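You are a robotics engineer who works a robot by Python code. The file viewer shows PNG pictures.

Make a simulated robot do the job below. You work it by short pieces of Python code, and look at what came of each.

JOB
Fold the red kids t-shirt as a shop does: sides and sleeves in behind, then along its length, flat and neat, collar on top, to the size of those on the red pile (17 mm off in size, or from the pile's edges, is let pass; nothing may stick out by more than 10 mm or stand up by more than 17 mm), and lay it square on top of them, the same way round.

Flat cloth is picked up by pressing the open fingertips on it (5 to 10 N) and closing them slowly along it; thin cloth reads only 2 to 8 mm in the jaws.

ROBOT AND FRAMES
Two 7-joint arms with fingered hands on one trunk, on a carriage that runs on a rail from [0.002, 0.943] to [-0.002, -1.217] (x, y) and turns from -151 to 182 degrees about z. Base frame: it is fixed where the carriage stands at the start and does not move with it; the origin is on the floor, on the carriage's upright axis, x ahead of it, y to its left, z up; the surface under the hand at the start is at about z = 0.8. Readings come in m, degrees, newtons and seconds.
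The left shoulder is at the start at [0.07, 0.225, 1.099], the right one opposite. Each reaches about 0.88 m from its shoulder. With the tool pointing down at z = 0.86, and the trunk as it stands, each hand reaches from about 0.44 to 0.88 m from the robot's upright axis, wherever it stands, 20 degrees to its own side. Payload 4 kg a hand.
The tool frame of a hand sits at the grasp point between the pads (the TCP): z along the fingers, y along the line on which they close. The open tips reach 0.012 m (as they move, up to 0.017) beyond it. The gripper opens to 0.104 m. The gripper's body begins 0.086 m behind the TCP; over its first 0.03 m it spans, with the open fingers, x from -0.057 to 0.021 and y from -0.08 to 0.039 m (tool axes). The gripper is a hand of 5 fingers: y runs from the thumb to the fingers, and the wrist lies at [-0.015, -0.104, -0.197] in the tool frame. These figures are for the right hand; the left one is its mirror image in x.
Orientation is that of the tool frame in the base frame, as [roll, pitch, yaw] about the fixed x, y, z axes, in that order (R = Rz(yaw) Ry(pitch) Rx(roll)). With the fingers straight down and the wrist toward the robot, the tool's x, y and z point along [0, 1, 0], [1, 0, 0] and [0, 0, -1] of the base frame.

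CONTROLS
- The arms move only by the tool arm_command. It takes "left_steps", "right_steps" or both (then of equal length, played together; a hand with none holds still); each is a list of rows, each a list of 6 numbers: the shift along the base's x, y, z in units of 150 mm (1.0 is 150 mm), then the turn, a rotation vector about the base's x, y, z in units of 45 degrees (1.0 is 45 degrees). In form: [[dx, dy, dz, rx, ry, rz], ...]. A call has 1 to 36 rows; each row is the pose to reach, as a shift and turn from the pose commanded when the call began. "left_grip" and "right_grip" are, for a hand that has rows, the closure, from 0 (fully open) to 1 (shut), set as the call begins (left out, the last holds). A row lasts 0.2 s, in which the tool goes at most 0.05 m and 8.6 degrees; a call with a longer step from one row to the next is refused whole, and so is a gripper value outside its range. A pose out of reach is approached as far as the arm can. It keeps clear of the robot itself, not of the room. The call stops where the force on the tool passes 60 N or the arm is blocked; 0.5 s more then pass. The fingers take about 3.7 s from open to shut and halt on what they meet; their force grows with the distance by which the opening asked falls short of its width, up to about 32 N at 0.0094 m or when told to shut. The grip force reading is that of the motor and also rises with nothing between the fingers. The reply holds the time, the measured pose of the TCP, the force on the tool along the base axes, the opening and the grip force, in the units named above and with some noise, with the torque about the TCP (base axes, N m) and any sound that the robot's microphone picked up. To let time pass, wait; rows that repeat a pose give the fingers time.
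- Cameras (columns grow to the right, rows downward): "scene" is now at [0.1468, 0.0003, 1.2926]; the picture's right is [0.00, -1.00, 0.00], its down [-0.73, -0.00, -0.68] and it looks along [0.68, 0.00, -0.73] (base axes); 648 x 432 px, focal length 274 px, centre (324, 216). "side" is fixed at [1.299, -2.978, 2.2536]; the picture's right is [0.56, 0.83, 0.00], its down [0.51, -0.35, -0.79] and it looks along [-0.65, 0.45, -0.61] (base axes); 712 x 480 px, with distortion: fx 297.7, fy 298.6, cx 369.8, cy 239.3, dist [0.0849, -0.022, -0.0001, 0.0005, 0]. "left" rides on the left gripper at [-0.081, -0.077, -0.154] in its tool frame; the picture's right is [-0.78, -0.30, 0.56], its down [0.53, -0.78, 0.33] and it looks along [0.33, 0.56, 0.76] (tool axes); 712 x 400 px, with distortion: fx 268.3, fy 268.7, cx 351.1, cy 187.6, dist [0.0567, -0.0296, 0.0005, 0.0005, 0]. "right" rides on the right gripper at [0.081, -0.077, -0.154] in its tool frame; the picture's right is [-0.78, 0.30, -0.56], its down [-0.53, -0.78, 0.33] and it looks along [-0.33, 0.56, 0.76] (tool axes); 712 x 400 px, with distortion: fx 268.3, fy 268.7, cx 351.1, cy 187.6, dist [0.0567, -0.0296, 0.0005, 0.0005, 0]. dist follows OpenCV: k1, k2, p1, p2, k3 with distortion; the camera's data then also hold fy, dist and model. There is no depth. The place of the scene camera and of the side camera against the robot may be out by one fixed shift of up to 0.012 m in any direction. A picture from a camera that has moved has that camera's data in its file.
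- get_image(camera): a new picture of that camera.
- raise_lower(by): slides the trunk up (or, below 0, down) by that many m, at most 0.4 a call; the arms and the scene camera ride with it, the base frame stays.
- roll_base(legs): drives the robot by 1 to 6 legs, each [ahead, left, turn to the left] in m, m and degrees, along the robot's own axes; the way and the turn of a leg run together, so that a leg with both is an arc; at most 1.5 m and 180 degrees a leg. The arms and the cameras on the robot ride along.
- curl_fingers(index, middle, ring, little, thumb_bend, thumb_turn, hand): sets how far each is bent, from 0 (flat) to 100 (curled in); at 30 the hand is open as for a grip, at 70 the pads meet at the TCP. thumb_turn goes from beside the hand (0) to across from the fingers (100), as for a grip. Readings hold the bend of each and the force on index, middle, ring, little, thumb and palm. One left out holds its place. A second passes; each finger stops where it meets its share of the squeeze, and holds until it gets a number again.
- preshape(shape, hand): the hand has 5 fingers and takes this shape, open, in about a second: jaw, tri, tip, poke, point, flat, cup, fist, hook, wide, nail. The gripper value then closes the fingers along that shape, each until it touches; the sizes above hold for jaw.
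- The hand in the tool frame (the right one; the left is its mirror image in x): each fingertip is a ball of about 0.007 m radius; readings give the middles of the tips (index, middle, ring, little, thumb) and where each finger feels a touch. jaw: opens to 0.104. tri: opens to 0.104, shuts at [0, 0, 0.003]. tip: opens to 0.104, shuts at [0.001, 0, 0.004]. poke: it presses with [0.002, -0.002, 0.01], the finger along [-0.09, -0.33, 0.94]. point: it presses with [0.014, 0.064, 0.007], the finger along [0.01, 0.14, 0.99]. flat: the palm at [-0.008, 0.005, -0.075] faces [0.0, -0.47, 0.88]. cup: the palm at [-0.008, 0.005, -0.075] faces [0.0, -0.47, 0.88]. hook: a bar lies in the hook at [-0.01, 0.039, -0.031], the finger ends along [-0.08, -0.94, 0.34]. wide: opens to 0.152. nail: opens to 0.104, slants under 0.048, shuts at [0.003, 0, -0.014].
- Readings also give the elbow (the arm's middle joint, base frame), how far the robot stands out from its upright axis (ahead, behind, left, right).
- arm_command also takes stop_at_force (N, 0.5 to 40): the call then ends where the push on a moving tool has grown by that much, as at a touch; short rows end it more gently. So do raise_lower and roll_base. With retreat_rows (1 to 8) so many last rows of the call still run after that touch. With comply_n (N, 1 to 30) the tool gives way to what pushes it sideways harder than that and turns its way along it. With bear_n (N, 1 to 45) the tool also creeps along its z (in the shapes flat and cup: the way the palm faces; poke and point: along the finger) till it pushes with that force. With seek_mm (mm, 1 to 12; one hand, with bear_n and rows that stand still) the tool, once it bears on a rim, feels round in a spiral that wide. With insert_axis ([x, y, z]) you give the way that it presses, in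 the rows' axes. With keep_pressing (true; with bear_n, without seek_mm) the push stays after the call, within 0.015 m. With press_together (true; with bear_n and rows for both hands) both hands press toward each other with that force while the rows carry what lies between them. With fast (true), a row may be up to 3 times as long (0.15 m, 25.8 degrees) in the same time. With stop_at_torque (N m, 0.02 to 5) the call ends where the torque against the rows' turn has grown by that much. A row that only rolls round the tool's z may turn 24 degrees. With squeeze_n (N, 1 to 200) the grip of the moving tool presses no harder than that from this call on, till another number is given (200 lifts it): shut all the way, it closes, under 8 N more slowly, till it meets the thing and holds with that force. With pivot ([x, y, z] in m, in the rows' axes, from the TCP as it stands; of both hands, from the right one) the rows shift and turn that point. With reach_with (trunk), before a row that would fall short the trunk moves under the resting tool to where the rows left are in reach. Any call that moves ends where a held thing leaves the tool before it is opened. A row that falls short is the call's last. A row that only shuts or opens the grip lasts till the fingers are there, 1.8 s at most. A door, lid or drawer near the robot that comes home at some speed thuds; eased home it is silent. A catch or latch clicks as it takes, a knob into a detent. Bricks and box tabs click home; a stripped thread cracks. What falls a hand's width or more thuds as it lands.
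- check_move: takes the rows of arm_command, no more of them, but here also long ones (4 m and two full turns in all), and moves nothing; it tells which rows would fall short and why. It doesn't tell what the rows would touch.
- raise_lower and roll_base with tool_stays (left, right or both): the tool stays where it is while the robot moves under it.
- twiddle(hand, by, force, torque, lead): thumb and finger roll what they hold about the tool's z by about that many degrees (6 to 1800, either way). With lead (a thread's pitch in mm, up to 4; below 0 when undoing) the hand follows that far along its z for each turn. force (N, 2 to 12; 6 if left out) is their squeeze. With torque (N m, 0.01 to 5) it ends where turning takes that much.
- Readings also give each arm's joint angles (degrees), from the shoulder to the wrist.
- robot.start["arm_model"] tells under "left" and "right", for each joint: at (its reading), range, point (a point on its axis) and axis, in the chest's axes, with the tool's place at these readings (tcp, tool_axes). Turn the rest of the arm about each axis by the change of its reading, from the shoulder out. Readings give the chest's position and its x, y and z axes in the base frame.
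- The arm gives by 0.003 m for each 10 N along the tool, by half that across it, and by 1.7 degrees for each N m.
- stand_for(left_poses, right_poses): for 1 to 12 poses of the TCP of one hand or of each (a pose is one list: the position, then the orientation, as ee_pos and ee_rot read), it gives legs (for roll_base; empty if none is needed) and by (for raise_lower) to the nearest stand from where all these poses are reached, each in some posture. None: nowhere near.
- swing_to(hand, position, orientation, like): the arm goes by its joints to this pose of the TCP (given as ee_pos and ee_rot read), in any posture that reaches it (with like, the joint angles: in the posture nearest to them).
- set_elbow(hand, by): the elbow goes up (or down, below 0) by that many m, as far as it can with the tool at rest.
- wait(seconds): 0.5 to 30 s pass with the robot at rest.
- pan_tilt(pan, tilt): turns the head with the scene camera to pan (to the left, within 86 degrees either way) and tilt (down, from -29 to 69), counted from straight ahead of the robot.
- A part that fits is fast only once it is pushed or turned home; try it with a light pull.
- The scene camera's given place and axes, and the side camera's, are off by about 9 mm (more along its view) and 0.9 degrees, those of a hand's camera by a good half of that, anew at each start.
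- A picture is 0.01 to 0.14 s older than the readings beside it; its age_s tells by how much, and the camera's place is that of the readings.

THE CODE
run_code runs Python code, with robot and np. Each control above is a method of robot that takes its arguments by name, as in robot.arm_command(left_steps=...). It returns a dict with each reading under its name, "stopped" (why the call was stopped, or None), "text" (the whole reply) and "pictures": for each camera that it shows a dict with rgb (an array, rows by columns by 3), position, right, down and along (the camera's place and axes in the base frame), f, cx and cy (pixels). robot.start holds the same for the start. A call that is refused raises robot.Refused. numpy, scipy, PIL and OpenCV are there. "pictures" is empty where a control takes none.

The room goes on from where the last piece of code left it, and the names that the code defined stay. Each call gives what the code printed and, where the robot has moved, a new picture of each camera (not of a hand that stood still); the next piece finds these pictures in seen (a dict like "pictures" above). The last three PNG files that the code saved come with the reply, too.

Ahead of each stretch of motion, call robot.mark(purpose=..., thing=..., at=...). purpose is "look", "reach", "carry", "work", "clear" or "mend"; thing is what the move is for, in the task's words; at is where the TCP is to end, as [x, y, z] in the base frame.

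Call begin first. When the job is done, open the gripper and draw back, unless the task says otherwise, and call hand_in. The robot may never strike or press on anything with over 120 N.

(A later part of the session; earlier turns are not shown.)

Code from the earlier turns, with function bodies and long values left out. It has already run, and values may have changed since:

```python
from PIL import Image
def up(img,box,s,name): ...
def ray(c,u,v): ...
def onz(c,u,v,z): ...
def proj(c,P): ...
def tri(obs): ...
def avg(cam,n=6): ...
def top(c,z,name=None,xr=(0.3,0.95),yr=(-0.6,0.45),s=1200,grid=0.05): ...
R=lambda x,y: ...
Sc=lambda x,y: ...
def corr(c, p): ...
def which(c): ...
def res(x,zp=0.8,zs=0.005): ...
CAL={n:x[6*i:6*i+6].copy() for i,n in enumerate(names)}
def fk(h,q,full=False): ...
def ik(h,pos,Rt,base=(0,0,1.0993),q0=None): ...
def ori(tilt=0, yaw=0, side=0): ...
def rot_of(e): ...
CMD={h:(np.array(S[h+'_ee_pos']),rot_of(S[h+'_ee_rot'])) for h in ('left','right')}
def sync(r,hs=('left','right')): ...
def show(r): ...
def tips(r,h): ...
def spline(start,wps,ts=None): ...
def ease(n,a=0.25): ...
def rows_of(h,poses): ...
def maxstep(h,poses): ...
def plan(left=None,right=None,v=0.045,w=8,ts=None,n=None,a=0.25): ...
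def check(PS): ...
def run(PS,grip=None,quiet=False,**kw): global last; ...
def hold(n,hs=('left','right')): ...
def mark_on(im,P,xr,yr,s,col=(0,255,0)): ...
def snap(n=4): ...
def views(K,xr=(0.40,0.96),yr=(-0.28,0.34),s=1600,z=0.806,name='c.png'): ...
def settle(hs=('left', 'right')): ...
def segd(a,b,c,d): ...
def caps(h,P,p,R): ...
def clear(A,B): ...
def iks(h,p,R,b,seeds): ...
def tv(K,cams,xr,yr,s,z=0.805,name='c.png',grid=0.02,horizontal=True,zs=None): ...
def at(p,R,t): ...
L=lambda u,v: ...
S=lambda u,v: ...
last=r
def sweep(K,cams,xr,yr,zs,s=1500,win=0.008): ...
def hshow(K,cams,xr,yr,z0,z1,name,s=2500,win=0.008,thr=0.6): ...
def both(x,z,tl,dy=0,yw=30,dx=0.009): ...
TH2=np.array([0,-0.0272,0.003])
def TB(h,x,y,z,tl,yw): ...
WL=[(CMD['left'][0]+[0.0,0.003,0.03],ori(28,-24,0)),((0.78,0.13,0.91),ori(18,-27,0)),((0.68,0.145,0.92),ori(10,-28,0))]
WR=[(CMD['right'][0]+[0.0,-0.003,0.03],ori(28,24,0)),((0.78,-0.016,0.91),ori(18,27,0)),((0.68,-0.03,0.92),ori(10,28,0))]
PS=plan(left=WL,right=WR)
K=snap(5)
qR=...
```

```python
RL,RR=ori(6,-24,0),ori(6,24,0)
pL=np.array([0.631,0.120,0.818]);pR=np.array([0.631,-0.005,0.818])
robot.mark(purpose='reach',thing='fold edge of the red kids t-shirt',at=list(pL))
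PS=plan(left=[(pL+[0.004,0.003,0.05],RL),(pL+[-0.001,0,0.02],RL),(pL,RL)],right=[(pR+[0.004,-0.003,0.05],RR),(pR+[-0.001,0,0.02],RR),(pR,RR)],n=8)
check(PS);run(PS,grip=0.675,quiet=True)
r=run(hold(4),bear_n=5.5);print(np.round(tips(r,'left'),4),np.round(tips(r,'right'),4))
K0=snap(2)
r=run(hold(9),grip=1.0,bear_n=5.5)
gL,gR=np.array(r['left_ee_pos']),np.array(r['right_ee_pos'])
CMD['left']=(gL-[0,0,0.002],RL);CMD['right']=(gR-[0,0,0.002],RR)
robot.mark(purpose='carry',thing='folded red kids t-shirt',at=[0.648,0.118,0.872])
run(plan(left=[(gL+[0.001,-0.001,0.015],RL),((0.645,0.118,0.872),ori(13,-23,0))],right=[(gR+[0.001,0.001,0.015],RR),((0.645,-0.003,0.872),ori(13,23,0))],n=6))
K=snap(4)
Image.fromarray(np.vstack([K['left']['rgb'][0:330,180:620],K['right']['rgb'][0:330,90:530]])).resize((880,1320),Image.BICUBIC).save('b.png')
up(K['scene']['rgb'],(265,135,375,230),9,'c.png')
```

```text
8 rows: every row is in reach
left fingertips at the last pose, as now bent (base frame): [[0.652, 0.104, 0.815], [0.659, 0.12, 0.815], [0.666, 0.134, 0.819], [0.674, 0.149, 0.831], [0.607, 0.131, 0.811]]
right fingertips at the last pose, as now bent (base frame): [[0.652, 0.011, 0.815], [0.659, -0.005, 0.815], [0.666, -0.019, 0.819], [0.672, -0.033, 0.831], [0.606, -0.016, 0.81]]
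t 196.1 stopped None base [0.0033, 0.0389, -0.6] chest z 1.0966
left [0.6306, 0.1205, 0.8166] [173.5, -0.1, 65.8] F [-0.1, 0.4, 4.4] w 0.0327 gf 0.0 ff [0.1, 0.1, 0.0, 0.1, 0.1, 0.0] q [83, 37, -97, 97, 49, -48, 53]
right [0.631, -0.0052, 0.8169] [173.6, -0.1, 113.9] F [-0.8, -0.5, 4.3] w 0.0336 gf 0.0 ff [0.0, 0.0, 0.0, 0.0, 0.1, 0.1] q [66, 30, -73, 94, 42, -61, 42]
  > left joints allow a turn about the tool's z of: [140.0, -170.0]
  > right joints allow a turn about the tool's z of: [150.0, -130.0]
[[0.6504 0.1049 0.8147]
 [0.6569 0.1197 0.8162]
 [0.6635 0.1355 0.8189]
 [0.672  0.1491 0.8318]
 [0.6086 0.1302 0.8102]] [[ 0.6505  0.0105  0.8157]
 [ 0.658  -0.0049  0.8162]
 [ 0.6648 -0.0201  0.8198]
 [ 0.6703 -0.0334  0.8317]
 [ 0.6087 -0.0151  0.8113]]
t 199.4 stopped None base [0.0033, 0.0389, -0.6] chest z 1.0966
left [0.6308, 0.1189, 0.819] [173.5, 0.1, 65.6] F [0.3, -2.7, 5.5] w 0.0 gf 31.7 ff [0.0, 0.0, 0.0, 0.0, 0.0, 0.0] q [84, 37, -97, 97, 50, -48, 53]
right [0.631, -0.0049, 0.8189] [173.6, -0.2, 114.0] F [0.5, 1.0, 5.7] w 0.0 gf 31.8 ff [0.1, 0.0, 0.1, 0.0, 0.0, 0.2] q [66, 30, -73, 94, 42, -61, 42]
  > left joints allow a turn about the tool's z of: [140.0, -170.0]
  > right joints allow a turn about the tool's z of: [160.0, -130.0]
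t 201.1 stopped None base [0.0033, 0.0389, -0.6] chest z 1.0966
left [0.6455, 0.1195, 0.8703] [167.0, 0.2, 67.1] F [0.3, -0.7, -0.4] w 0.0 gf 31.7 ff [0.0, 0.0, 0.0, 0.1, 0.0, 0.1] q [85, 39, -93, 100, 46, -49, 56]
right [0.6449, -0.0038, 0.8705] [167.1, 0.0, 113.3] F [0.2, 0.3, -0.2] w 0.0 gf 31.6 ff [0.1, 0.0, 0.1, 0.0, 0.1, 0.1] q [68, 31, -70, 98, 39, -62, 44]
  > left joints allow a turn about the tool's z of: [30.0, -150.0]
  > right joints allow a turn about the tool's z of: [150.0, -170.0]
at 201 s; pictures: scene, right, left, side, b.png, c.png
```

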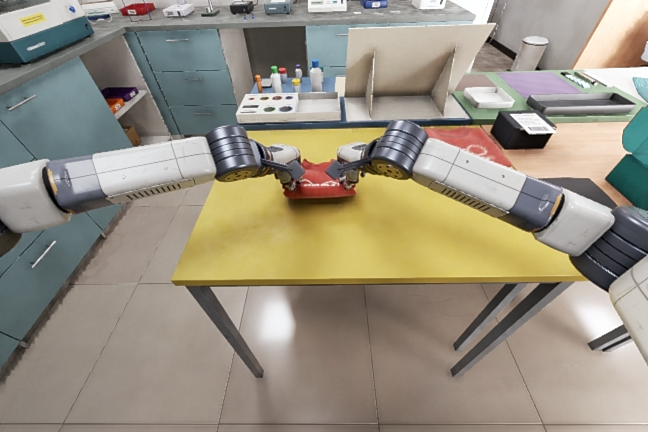

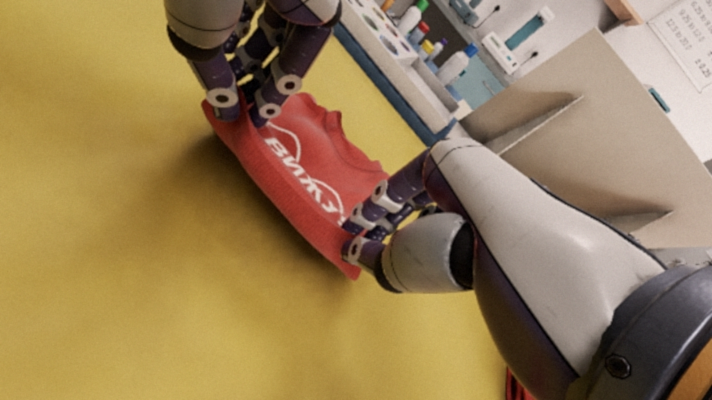

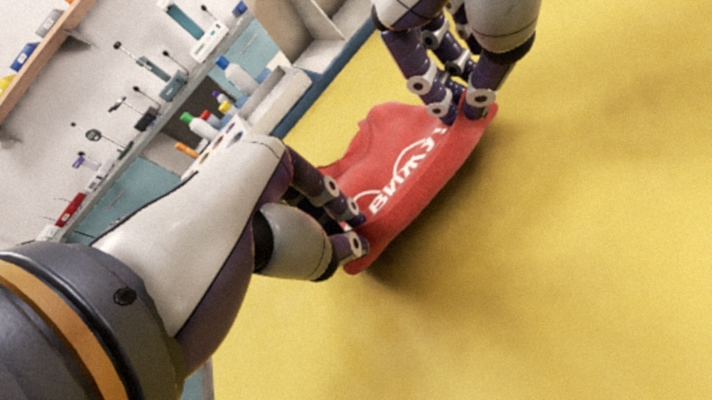

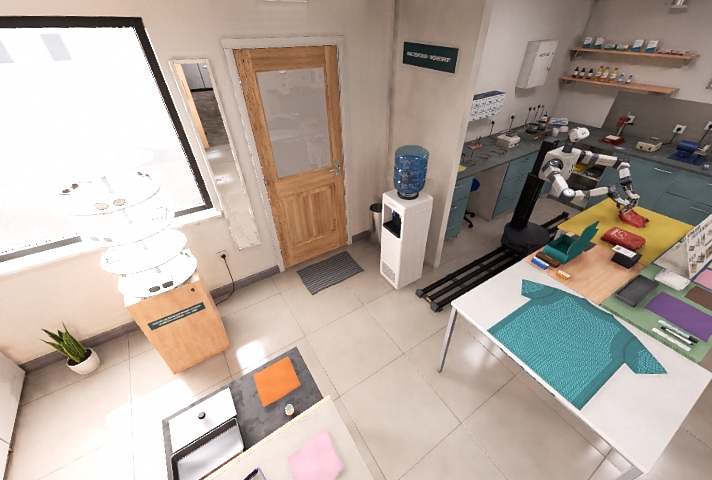

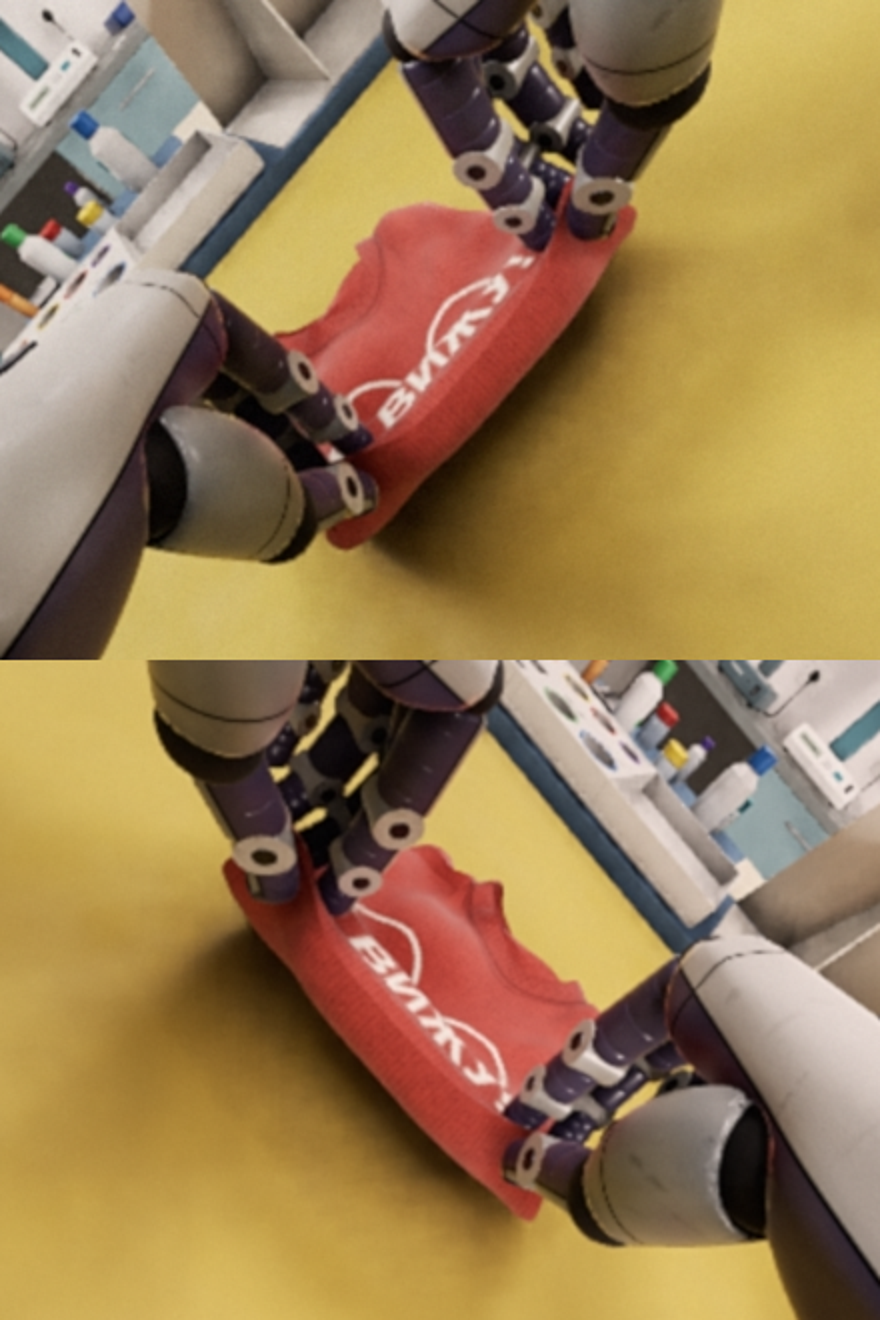

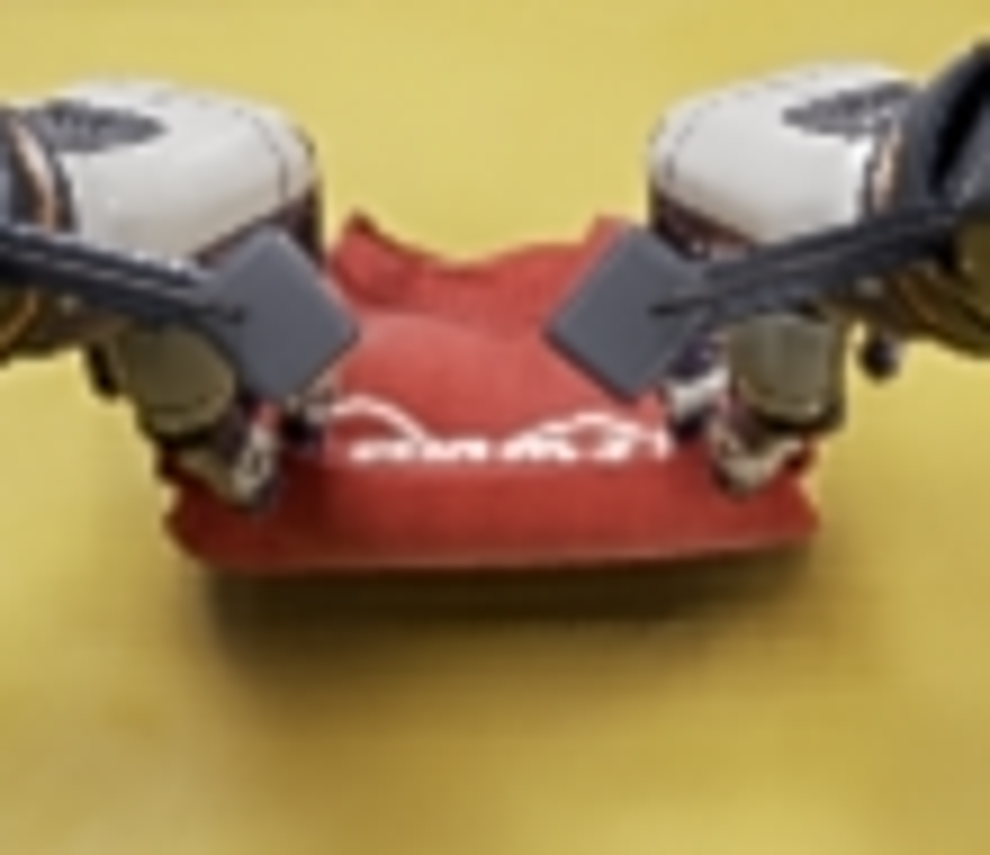

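```python
def two(x,z,tl,yw,yc=0.0575,sep=0.121):
    return ((x,yc+sep/2,z),ori(tl,-yw,0)),((x,yc-sep/2,z),ori(tl,yw,0))
W=[two(0.68,0.915,20,21),two(0.725,0.965,28,19)]
PS=plan(left=[w[0] for w in W],right=[w[1] for w in W],v=0.022);check(PS)
robot.mark(purpose='carry',thing='folded red kids t-shirt',at=list(W[-1][0][0]))
run(PS)
K=snap(4)
Image.fromarray(np.vstack([K['left']['rgb'][0:330,180:620],K['right']['rgb'][0:330,90:530]])).resize((880,1320),Image.BICUBIC).save('b.png')
up(K['scene']['rgb'],(265,110,375,215),9,'c.png')
sd=avg('side',4);up(sd['rgb'],(600,180,680,245),12,'a.png')
```

```text
7 rows: every row is in reach
left fingertips at the last pose, as now bent (base frame): [[0.733, 0.11, 0.962], [0.737, 0.129, 0.963], [0.734, 0.146, 0.963], [0.735, 0.161, 0.975], [0.719, 0.121, 0.955]]
right fingertips at the last pose, as now bent (base frame): [[0.733, 0.006, 0.962], [0.738, -0.013, 0.964], [0.734, -0.029, 0.962], [0.735, -0.045, 0.975], [0.721, -0.005, 0.958]]
t 203.8 stopped None base [0.0033, 0.0389, -0.6] chest z 1.097
left [0.7257, 0.1198, 0.9627] [152.0, -0.2, 71.0] F [0.2, -0.5, -0.3] w 0.0 gf 32.0 ff [0.0, 0.0, 0.1, 0.0, 0.1, 0.1] q [88, 36, -88, 91, 37, -44, 60]
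right [0.7244, -0.0036, 0.9633] [152.1, 0.2, 109.0] F [0.4, 0.0, 0.0] w 0.0 gf 32.2 ff [0.0, 0.0, 0.0, 0.0, 0.0, 0.0] q [72, 27, -66, 90, 31, -54, 46]
  > left joints allow a turn about the tool's z of: [20.0, -160.0]
  > right joints allow a turn about the tool's z of: [140.0, -120.0]
at 204 s; pictures: scene, right, left, side, b.png, c.png, a.png
```

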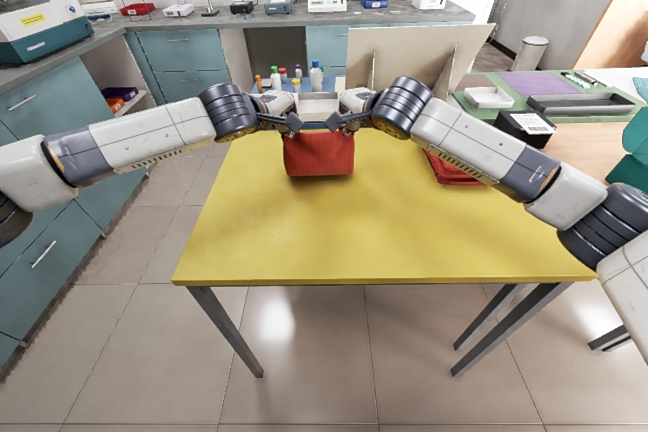

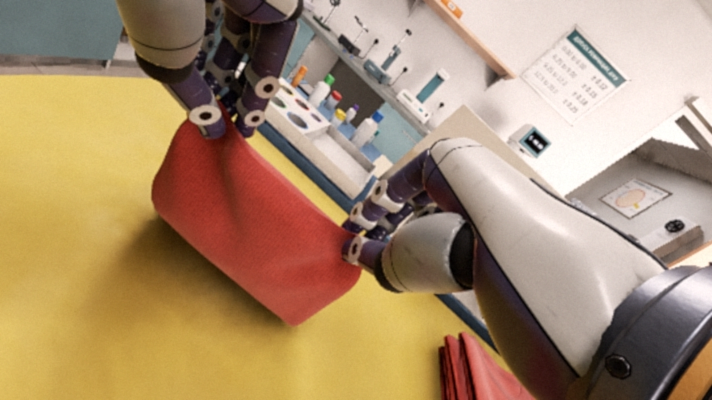

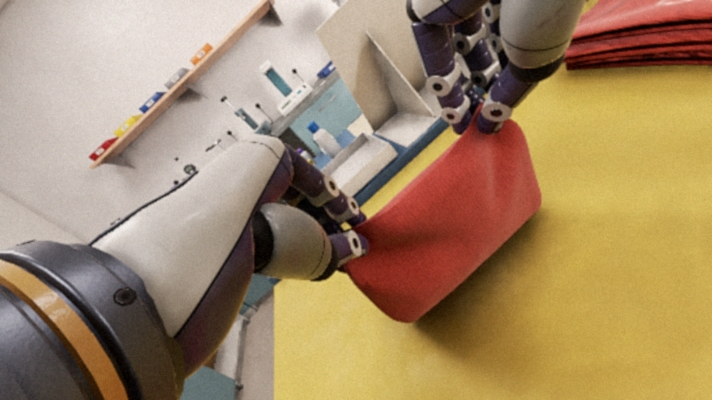

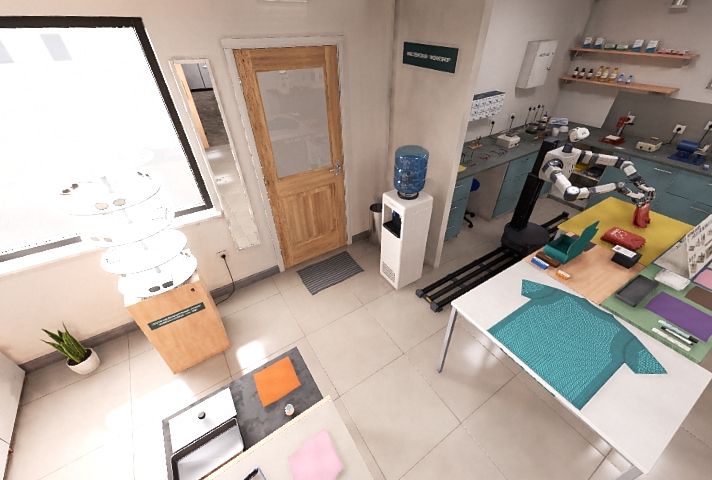

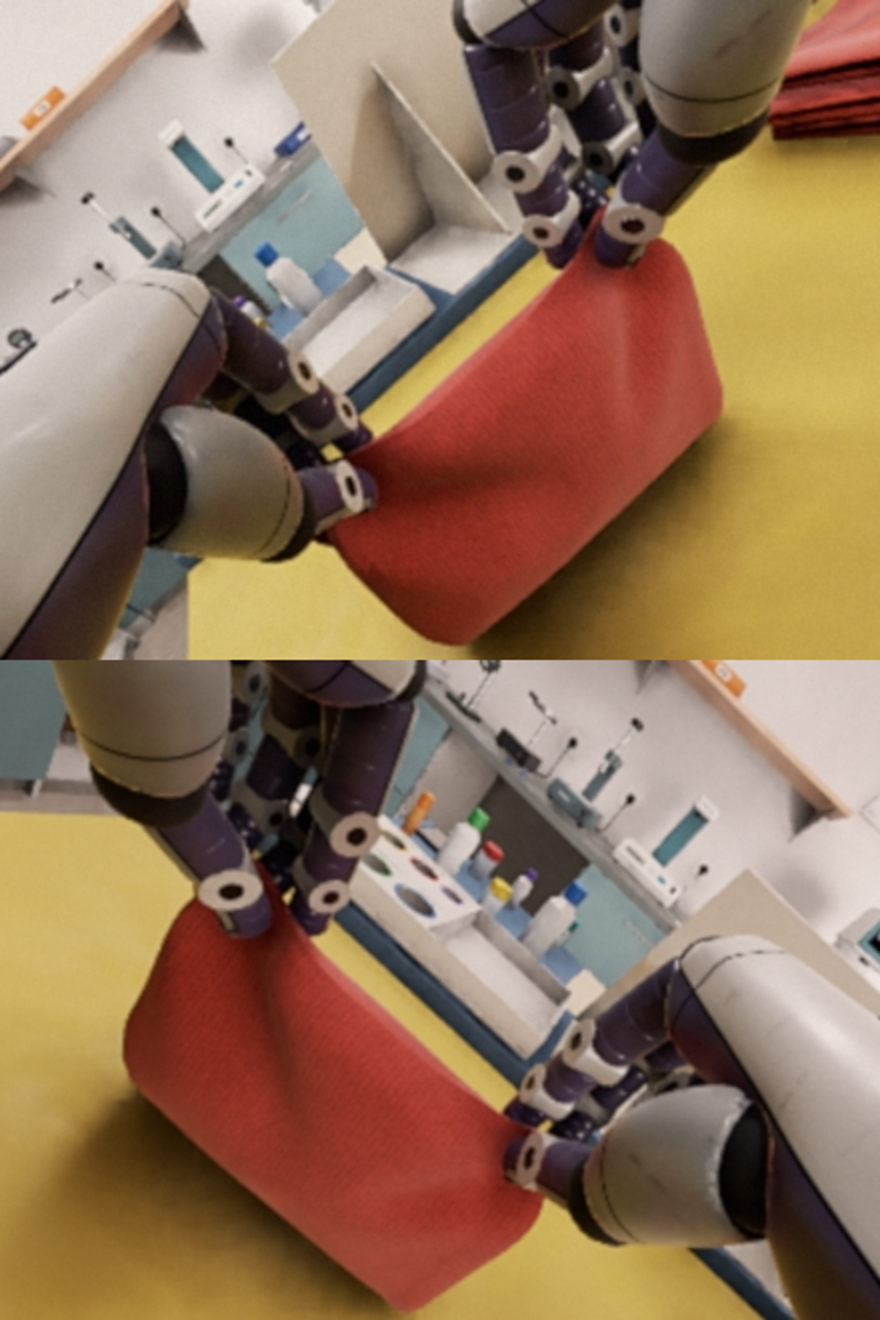

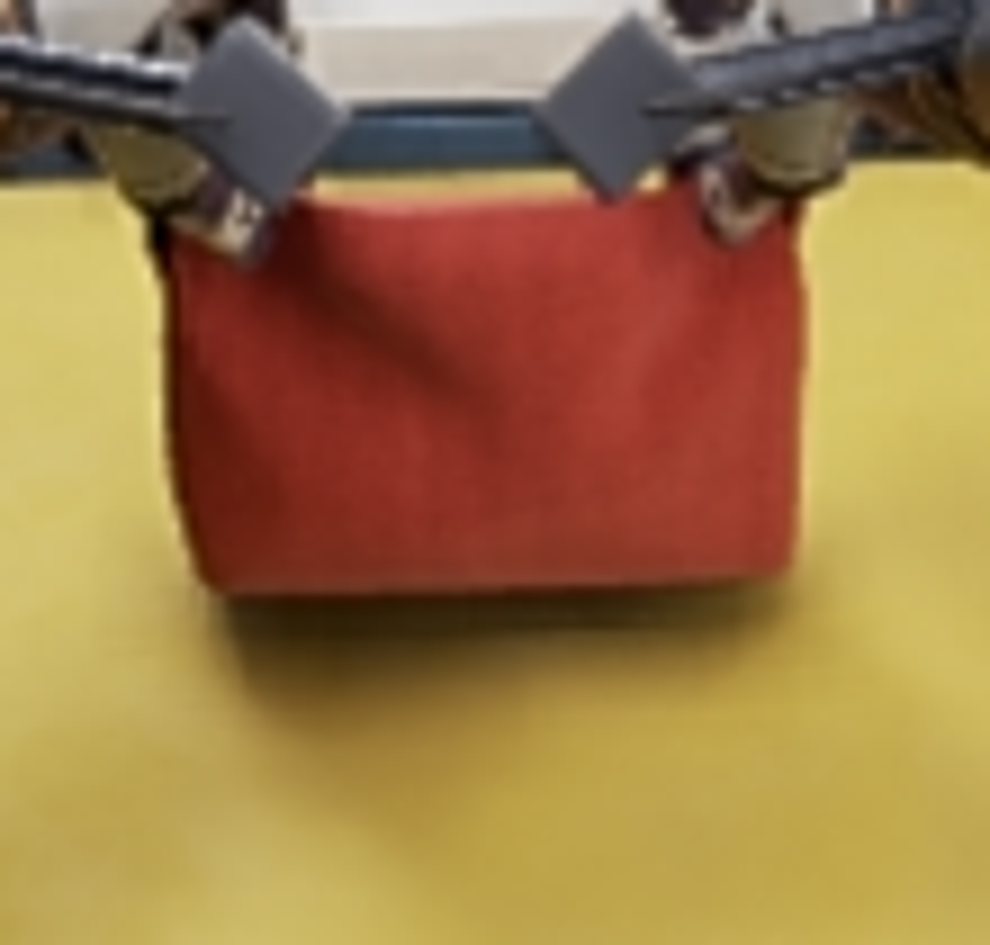

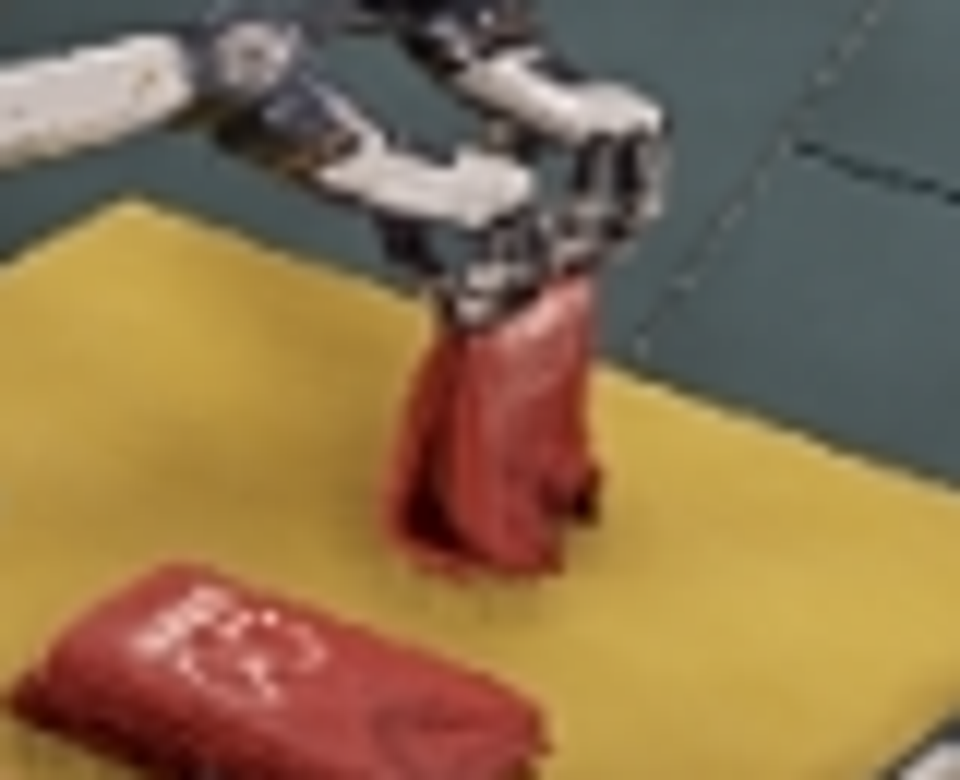

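```python
W=[two(0.775,1.03,37,17,0.056),two(0.825,1.09,46,16,0.048),two(0.89,1.125,54,15,0.039)]
PS=plan(left=[w[0] for w in W],right=[w[1] for w in W],v=0.024);check(PS)
robot.mark(purpose='carry',thing='folded red kids t-shirt',at=[0.89,-0.286,1.125])
run(PS)
K=snap(3)
up(K['scene']['rgb'],(265,40,375,175),7,'c.png')
sd=avg('side',4);up(sd['rgb'],(610,165,690,245),11,'a.png')
Image.fromarray(np.vstack([K['left']['rgb'][0:400,180:712],K['right']['rgb'][0:400,0:532]])).resize((798,1200),Image.BICUBIC).save('b.png')
```

```text
13 rows: every row is in reach
left fingertips at the last pose, as now bent (base frame): [[0.899, 0.092, 1.128], [0.902, 0.111, 1.127], [0.897, 0.128, 1.123], [0.893, 0.144, 1.132], [0.889, 0.101, 1.114]]
right fingertips at the last pose, as now bent (base frame): [[0.898, -0.013, 1.127], [0.901, -0.032, 1.128], [0.897, -0.048, 1.123], [0.893, -0.066, 1.132], [0.889, -0.022, 1.116]]
t 207.3 stopped None base [0.0033, 0.0389, -0.6] chest z 1.0965
left [0.8897, 0.1008, 1.123] [125.9, 0.1, 74.9] F [0.2, 0.0, -0.1] w 0.0 gf 32.0 ff [0.0, 0.0, 0.1, 0.0, 0.1, 0.0] q [90, 14, -77, 48, 16, -20, 64]
right [0.8891, -0.0224, 1.1233] [125.8, 0.0, 104.8] F [0.2, -0.3, -0.3] w 0.0 gf 32.1 ff [0.1, 0.0, 0.0, 0.0, 0.1, 0.0] q [83, 11, -58, 48, 18, -23, 44]
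  > left joints allow a turn about the tool's z of: [40.0, -70.0]
  > right joints allow a turn about the tool's z of: [70.0, -10.0]
at 208 s; pictures: scene, right, left, side, c.png, a.png, b.png
```

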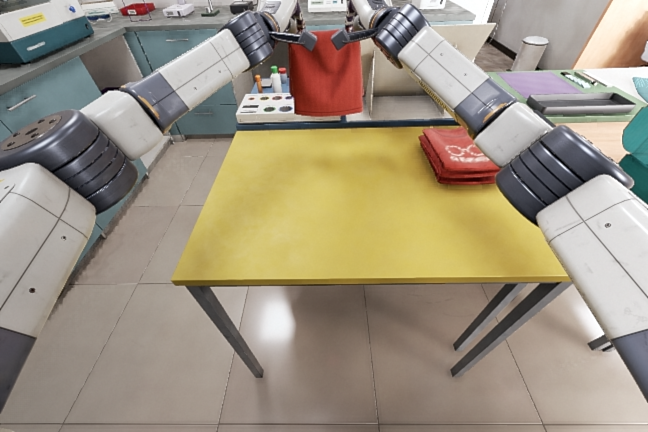

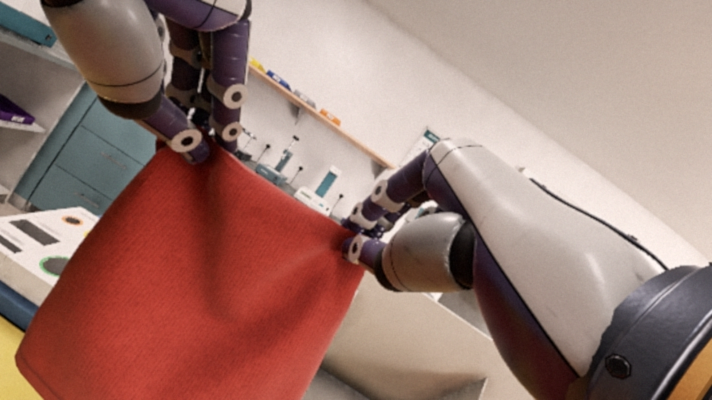

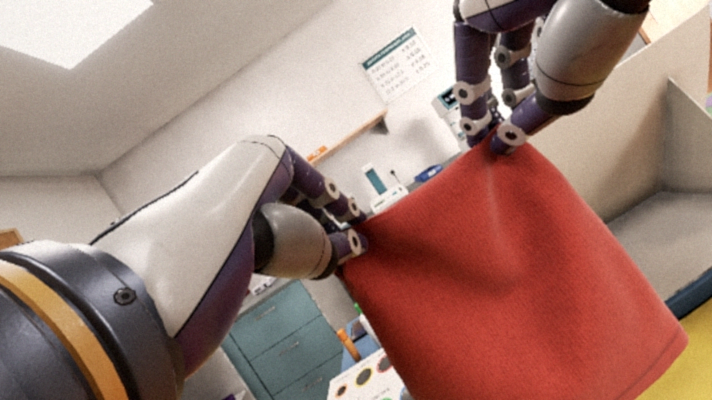

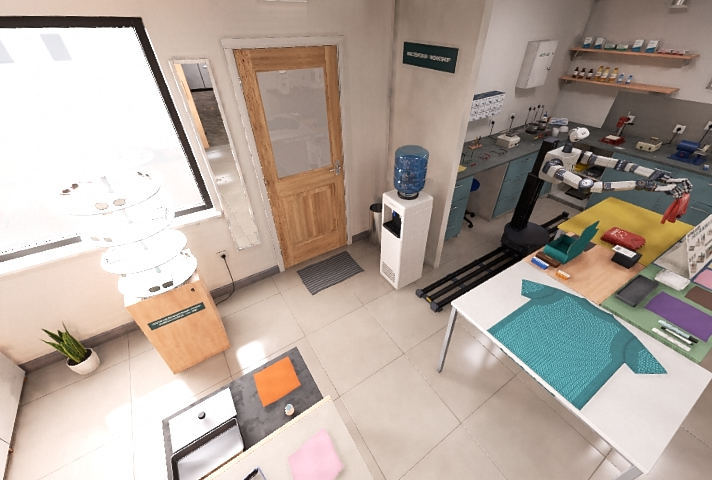

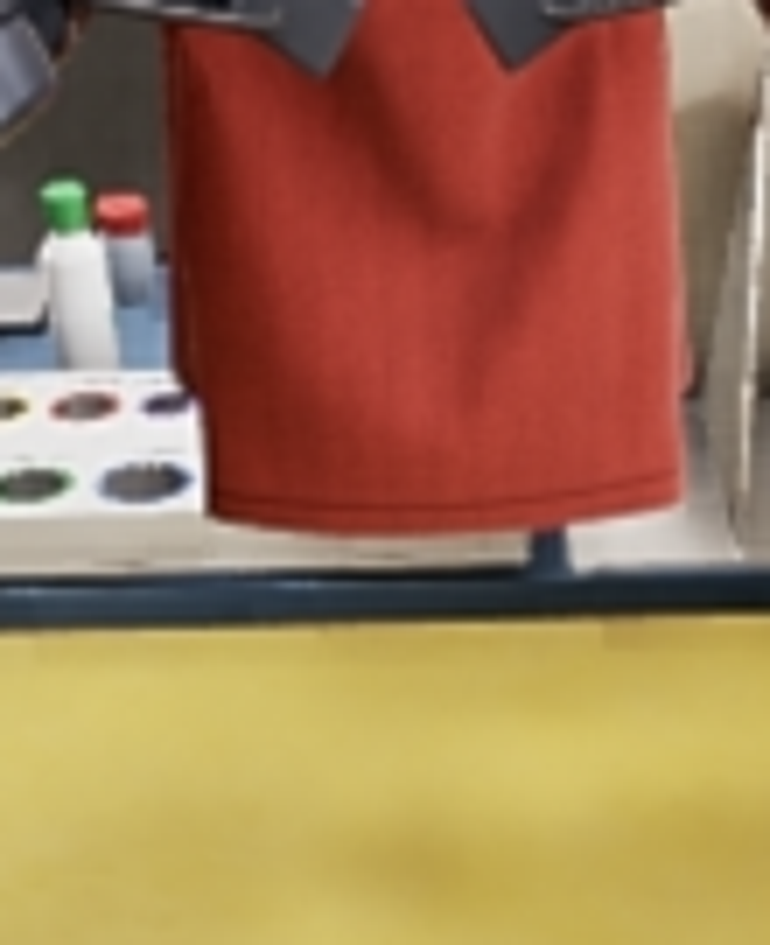

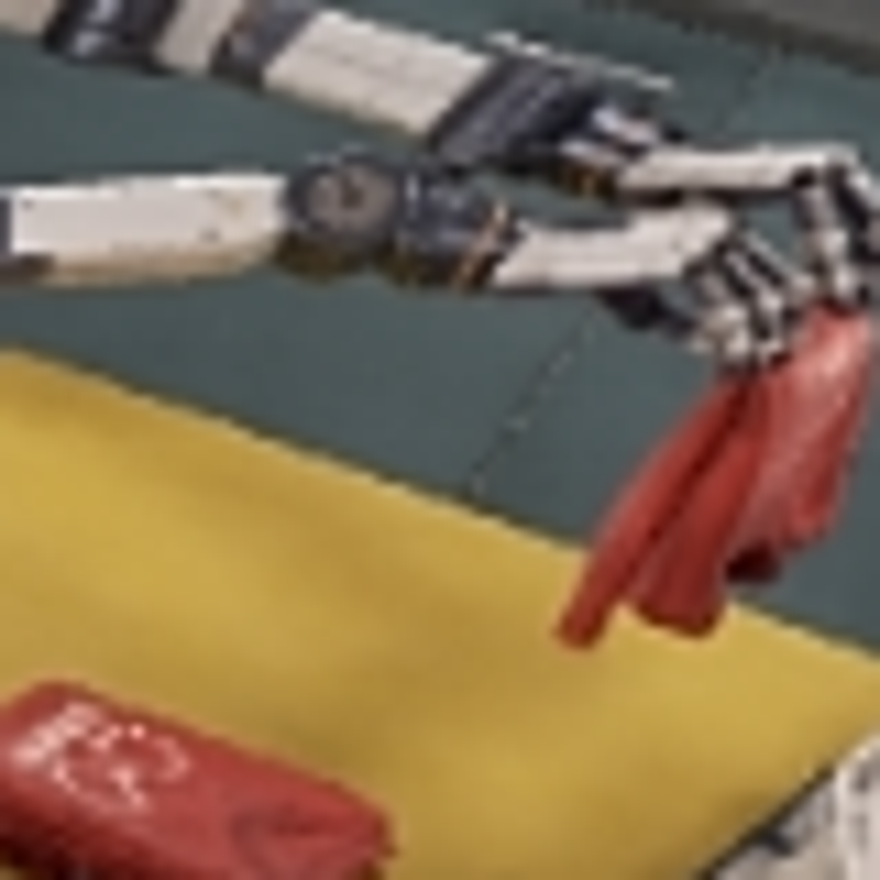

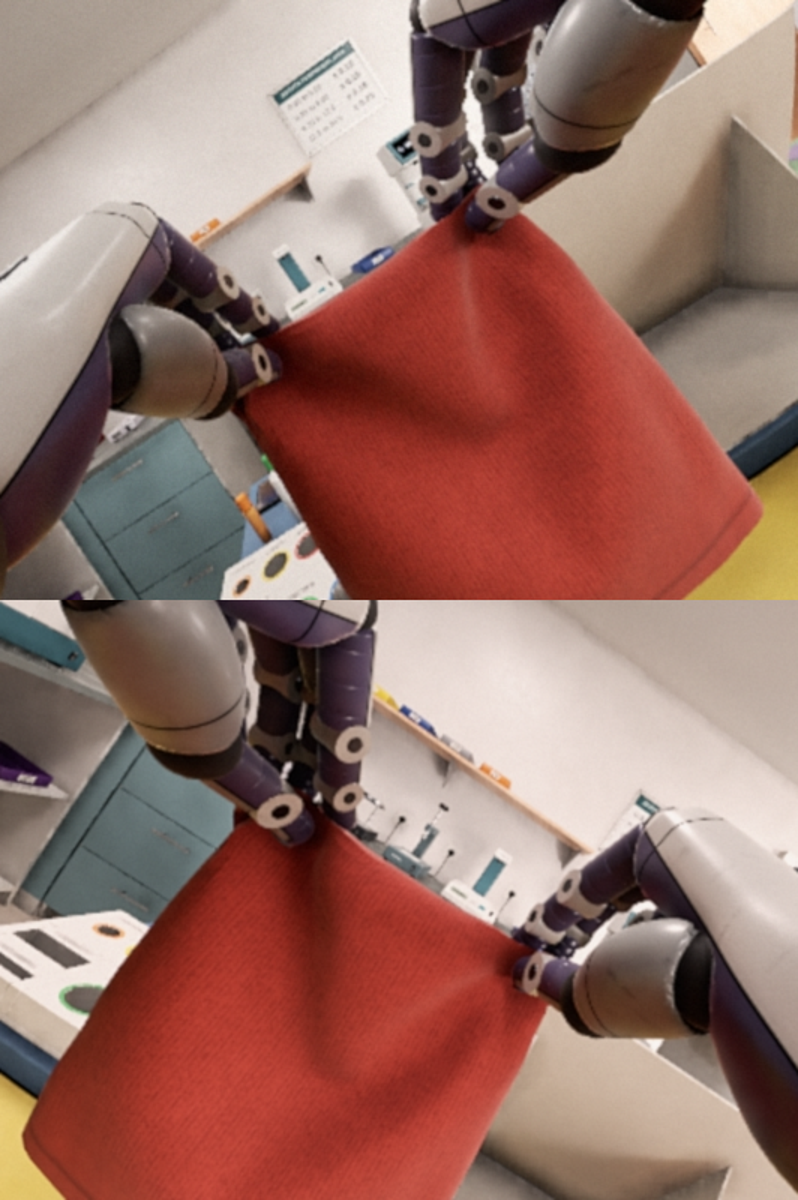

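```python
K=snap(4);sd=avg('side',6)
up(K['scene']['rgb'],(280,80,375,130),11,'c.png')
up(sd['rgb'],(640,170,710,240),13,'a.png')
print(tri([(K['left'],688,341),(K['scene'],362.2,111.0)]))
print(tri([(K['right'],14.7,358.7),(K['scene'],294.6,113.4)]))
print(CAL.keys())
for h in ('left','right'): print(h,proj(sd,np.array(last[h+'_ee_pos'])))
for p in [(0.712,-0.437,0.85),(0.918,-0.435,0.85),(0.712,-0.26,0.85),(0.437,0.357,0.80),(0.87,-0.045,0.89),(0.89,-0.045,0.89),(0.87,-0.045,0.91)]: print(p,np.round(proj(sd,np.array(p)),1))
```

```text
(array([ 0.90493486, -0.06483732,  0.92158981]), [array([ 1.2, -5.5]), array([-1.2,  1. ])])
(array([0.90383611, 0.12491412, 0.92197241]), [array([-0.5, -1.4]), array([0.3, 0.2])])
dict_keys(['scene', 'left', 'right'])
left [683.63320631 186.96629872]
right [676.41230869 191.68631331]
(0.712, -0.437, 0.85) [600.1 229.9]
(0.918, -0.435, 0.85) [632.3 243.7]
(0.712, -0.26, 0.85) [611.9 222.3]
(0.437, 0.357, 0.8) [609.6 191.8]
(0.87, -0.045, 0.89) [652.3 218.5]
(0.89, -0.045, 0.89) [655.5 219.7]
(0.87, -0.045, 0.91) [653.8 216.4]
at 208 s; pictures: c.png, a.png
```

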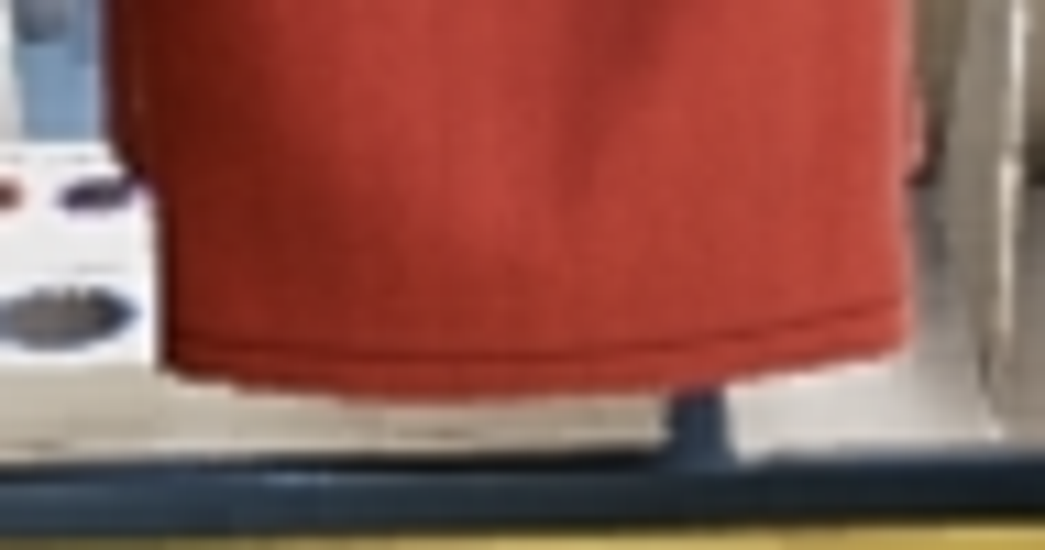

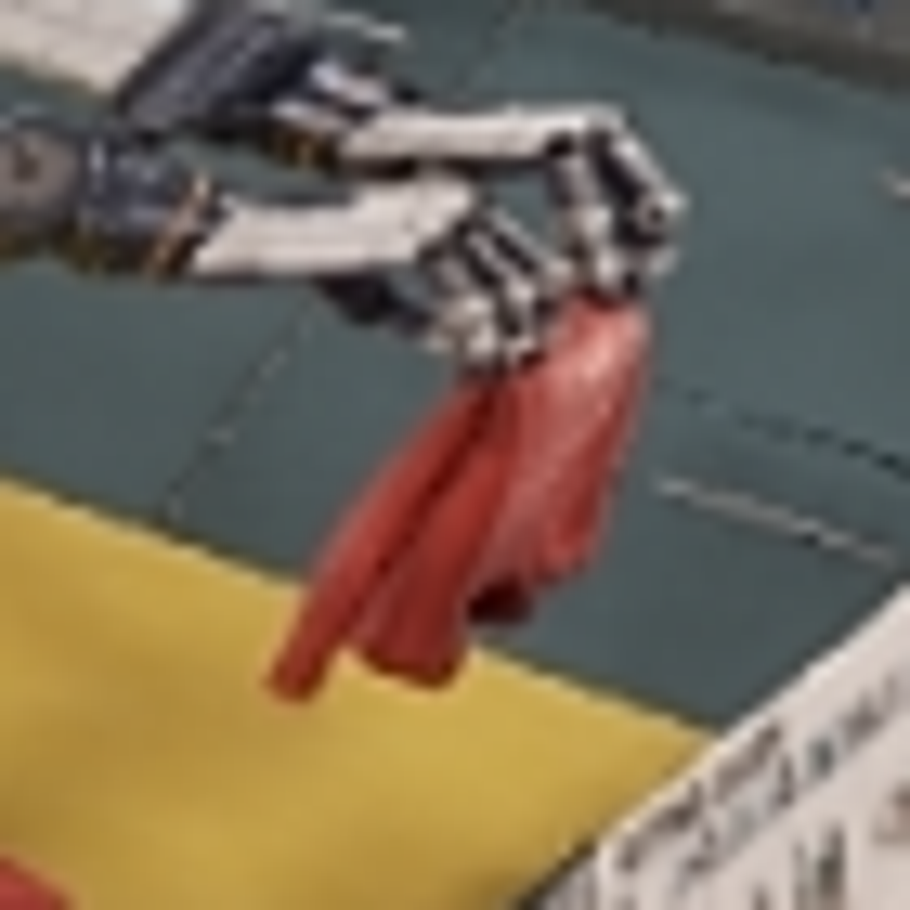

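```python
robot.mark(purpose='carry',thing='folded red kids t-shirt',at=[0.89,-0.277,1.123])
a=np.radians(-0.6);dy=-0.347-0.0389
r=robot.roll_base(legs=[[dy*np.sin(a),dy*np.cos(a),0.6]]);last=r;sync(r);show(r)
K=snap(6);sd=avg('side',6)
up(K['scene']['rgb'],(265,70,385,200),8,'c.png')
up(sd['rgb'],(595,185,685,260),12,'a.png')
Image.fromarray(np.hstack([top(K['scene'],z,xr=(0.66,0.98),yr=(-0.47,-0.23),s=3000,grid=0.02) for z in (0.857,0.805)])).save('b.png')
```

```text
t 211.0 stopped None base [-0.0007, -0.3437, 0.4] chest z 1.0965
left [0.888, -0.2688, 1.1225] [125.8, 0.2, 75.5] F [0.5, 0.2, -0.3] w 0.0 gf 32.1 ff [0.0, 0.1, 0.0, 0.0, 0.1, 0.0] q [90, 14, -77, 48, 16, -20, 64]
right [0.8885, -0.392, 1.1233] [125.8, 0.1, 105.3] F [0.3, 0.5, -0.3] w 0.0 gf 31.8 ff [0.1, 0.0, 0.0, 0.0, 0.1, 0.0] q [83, 11, -58, 48, 18, -22, 44]
at 212 s; pictures: scene, right, left, side, c.png, a.png, b.png
```

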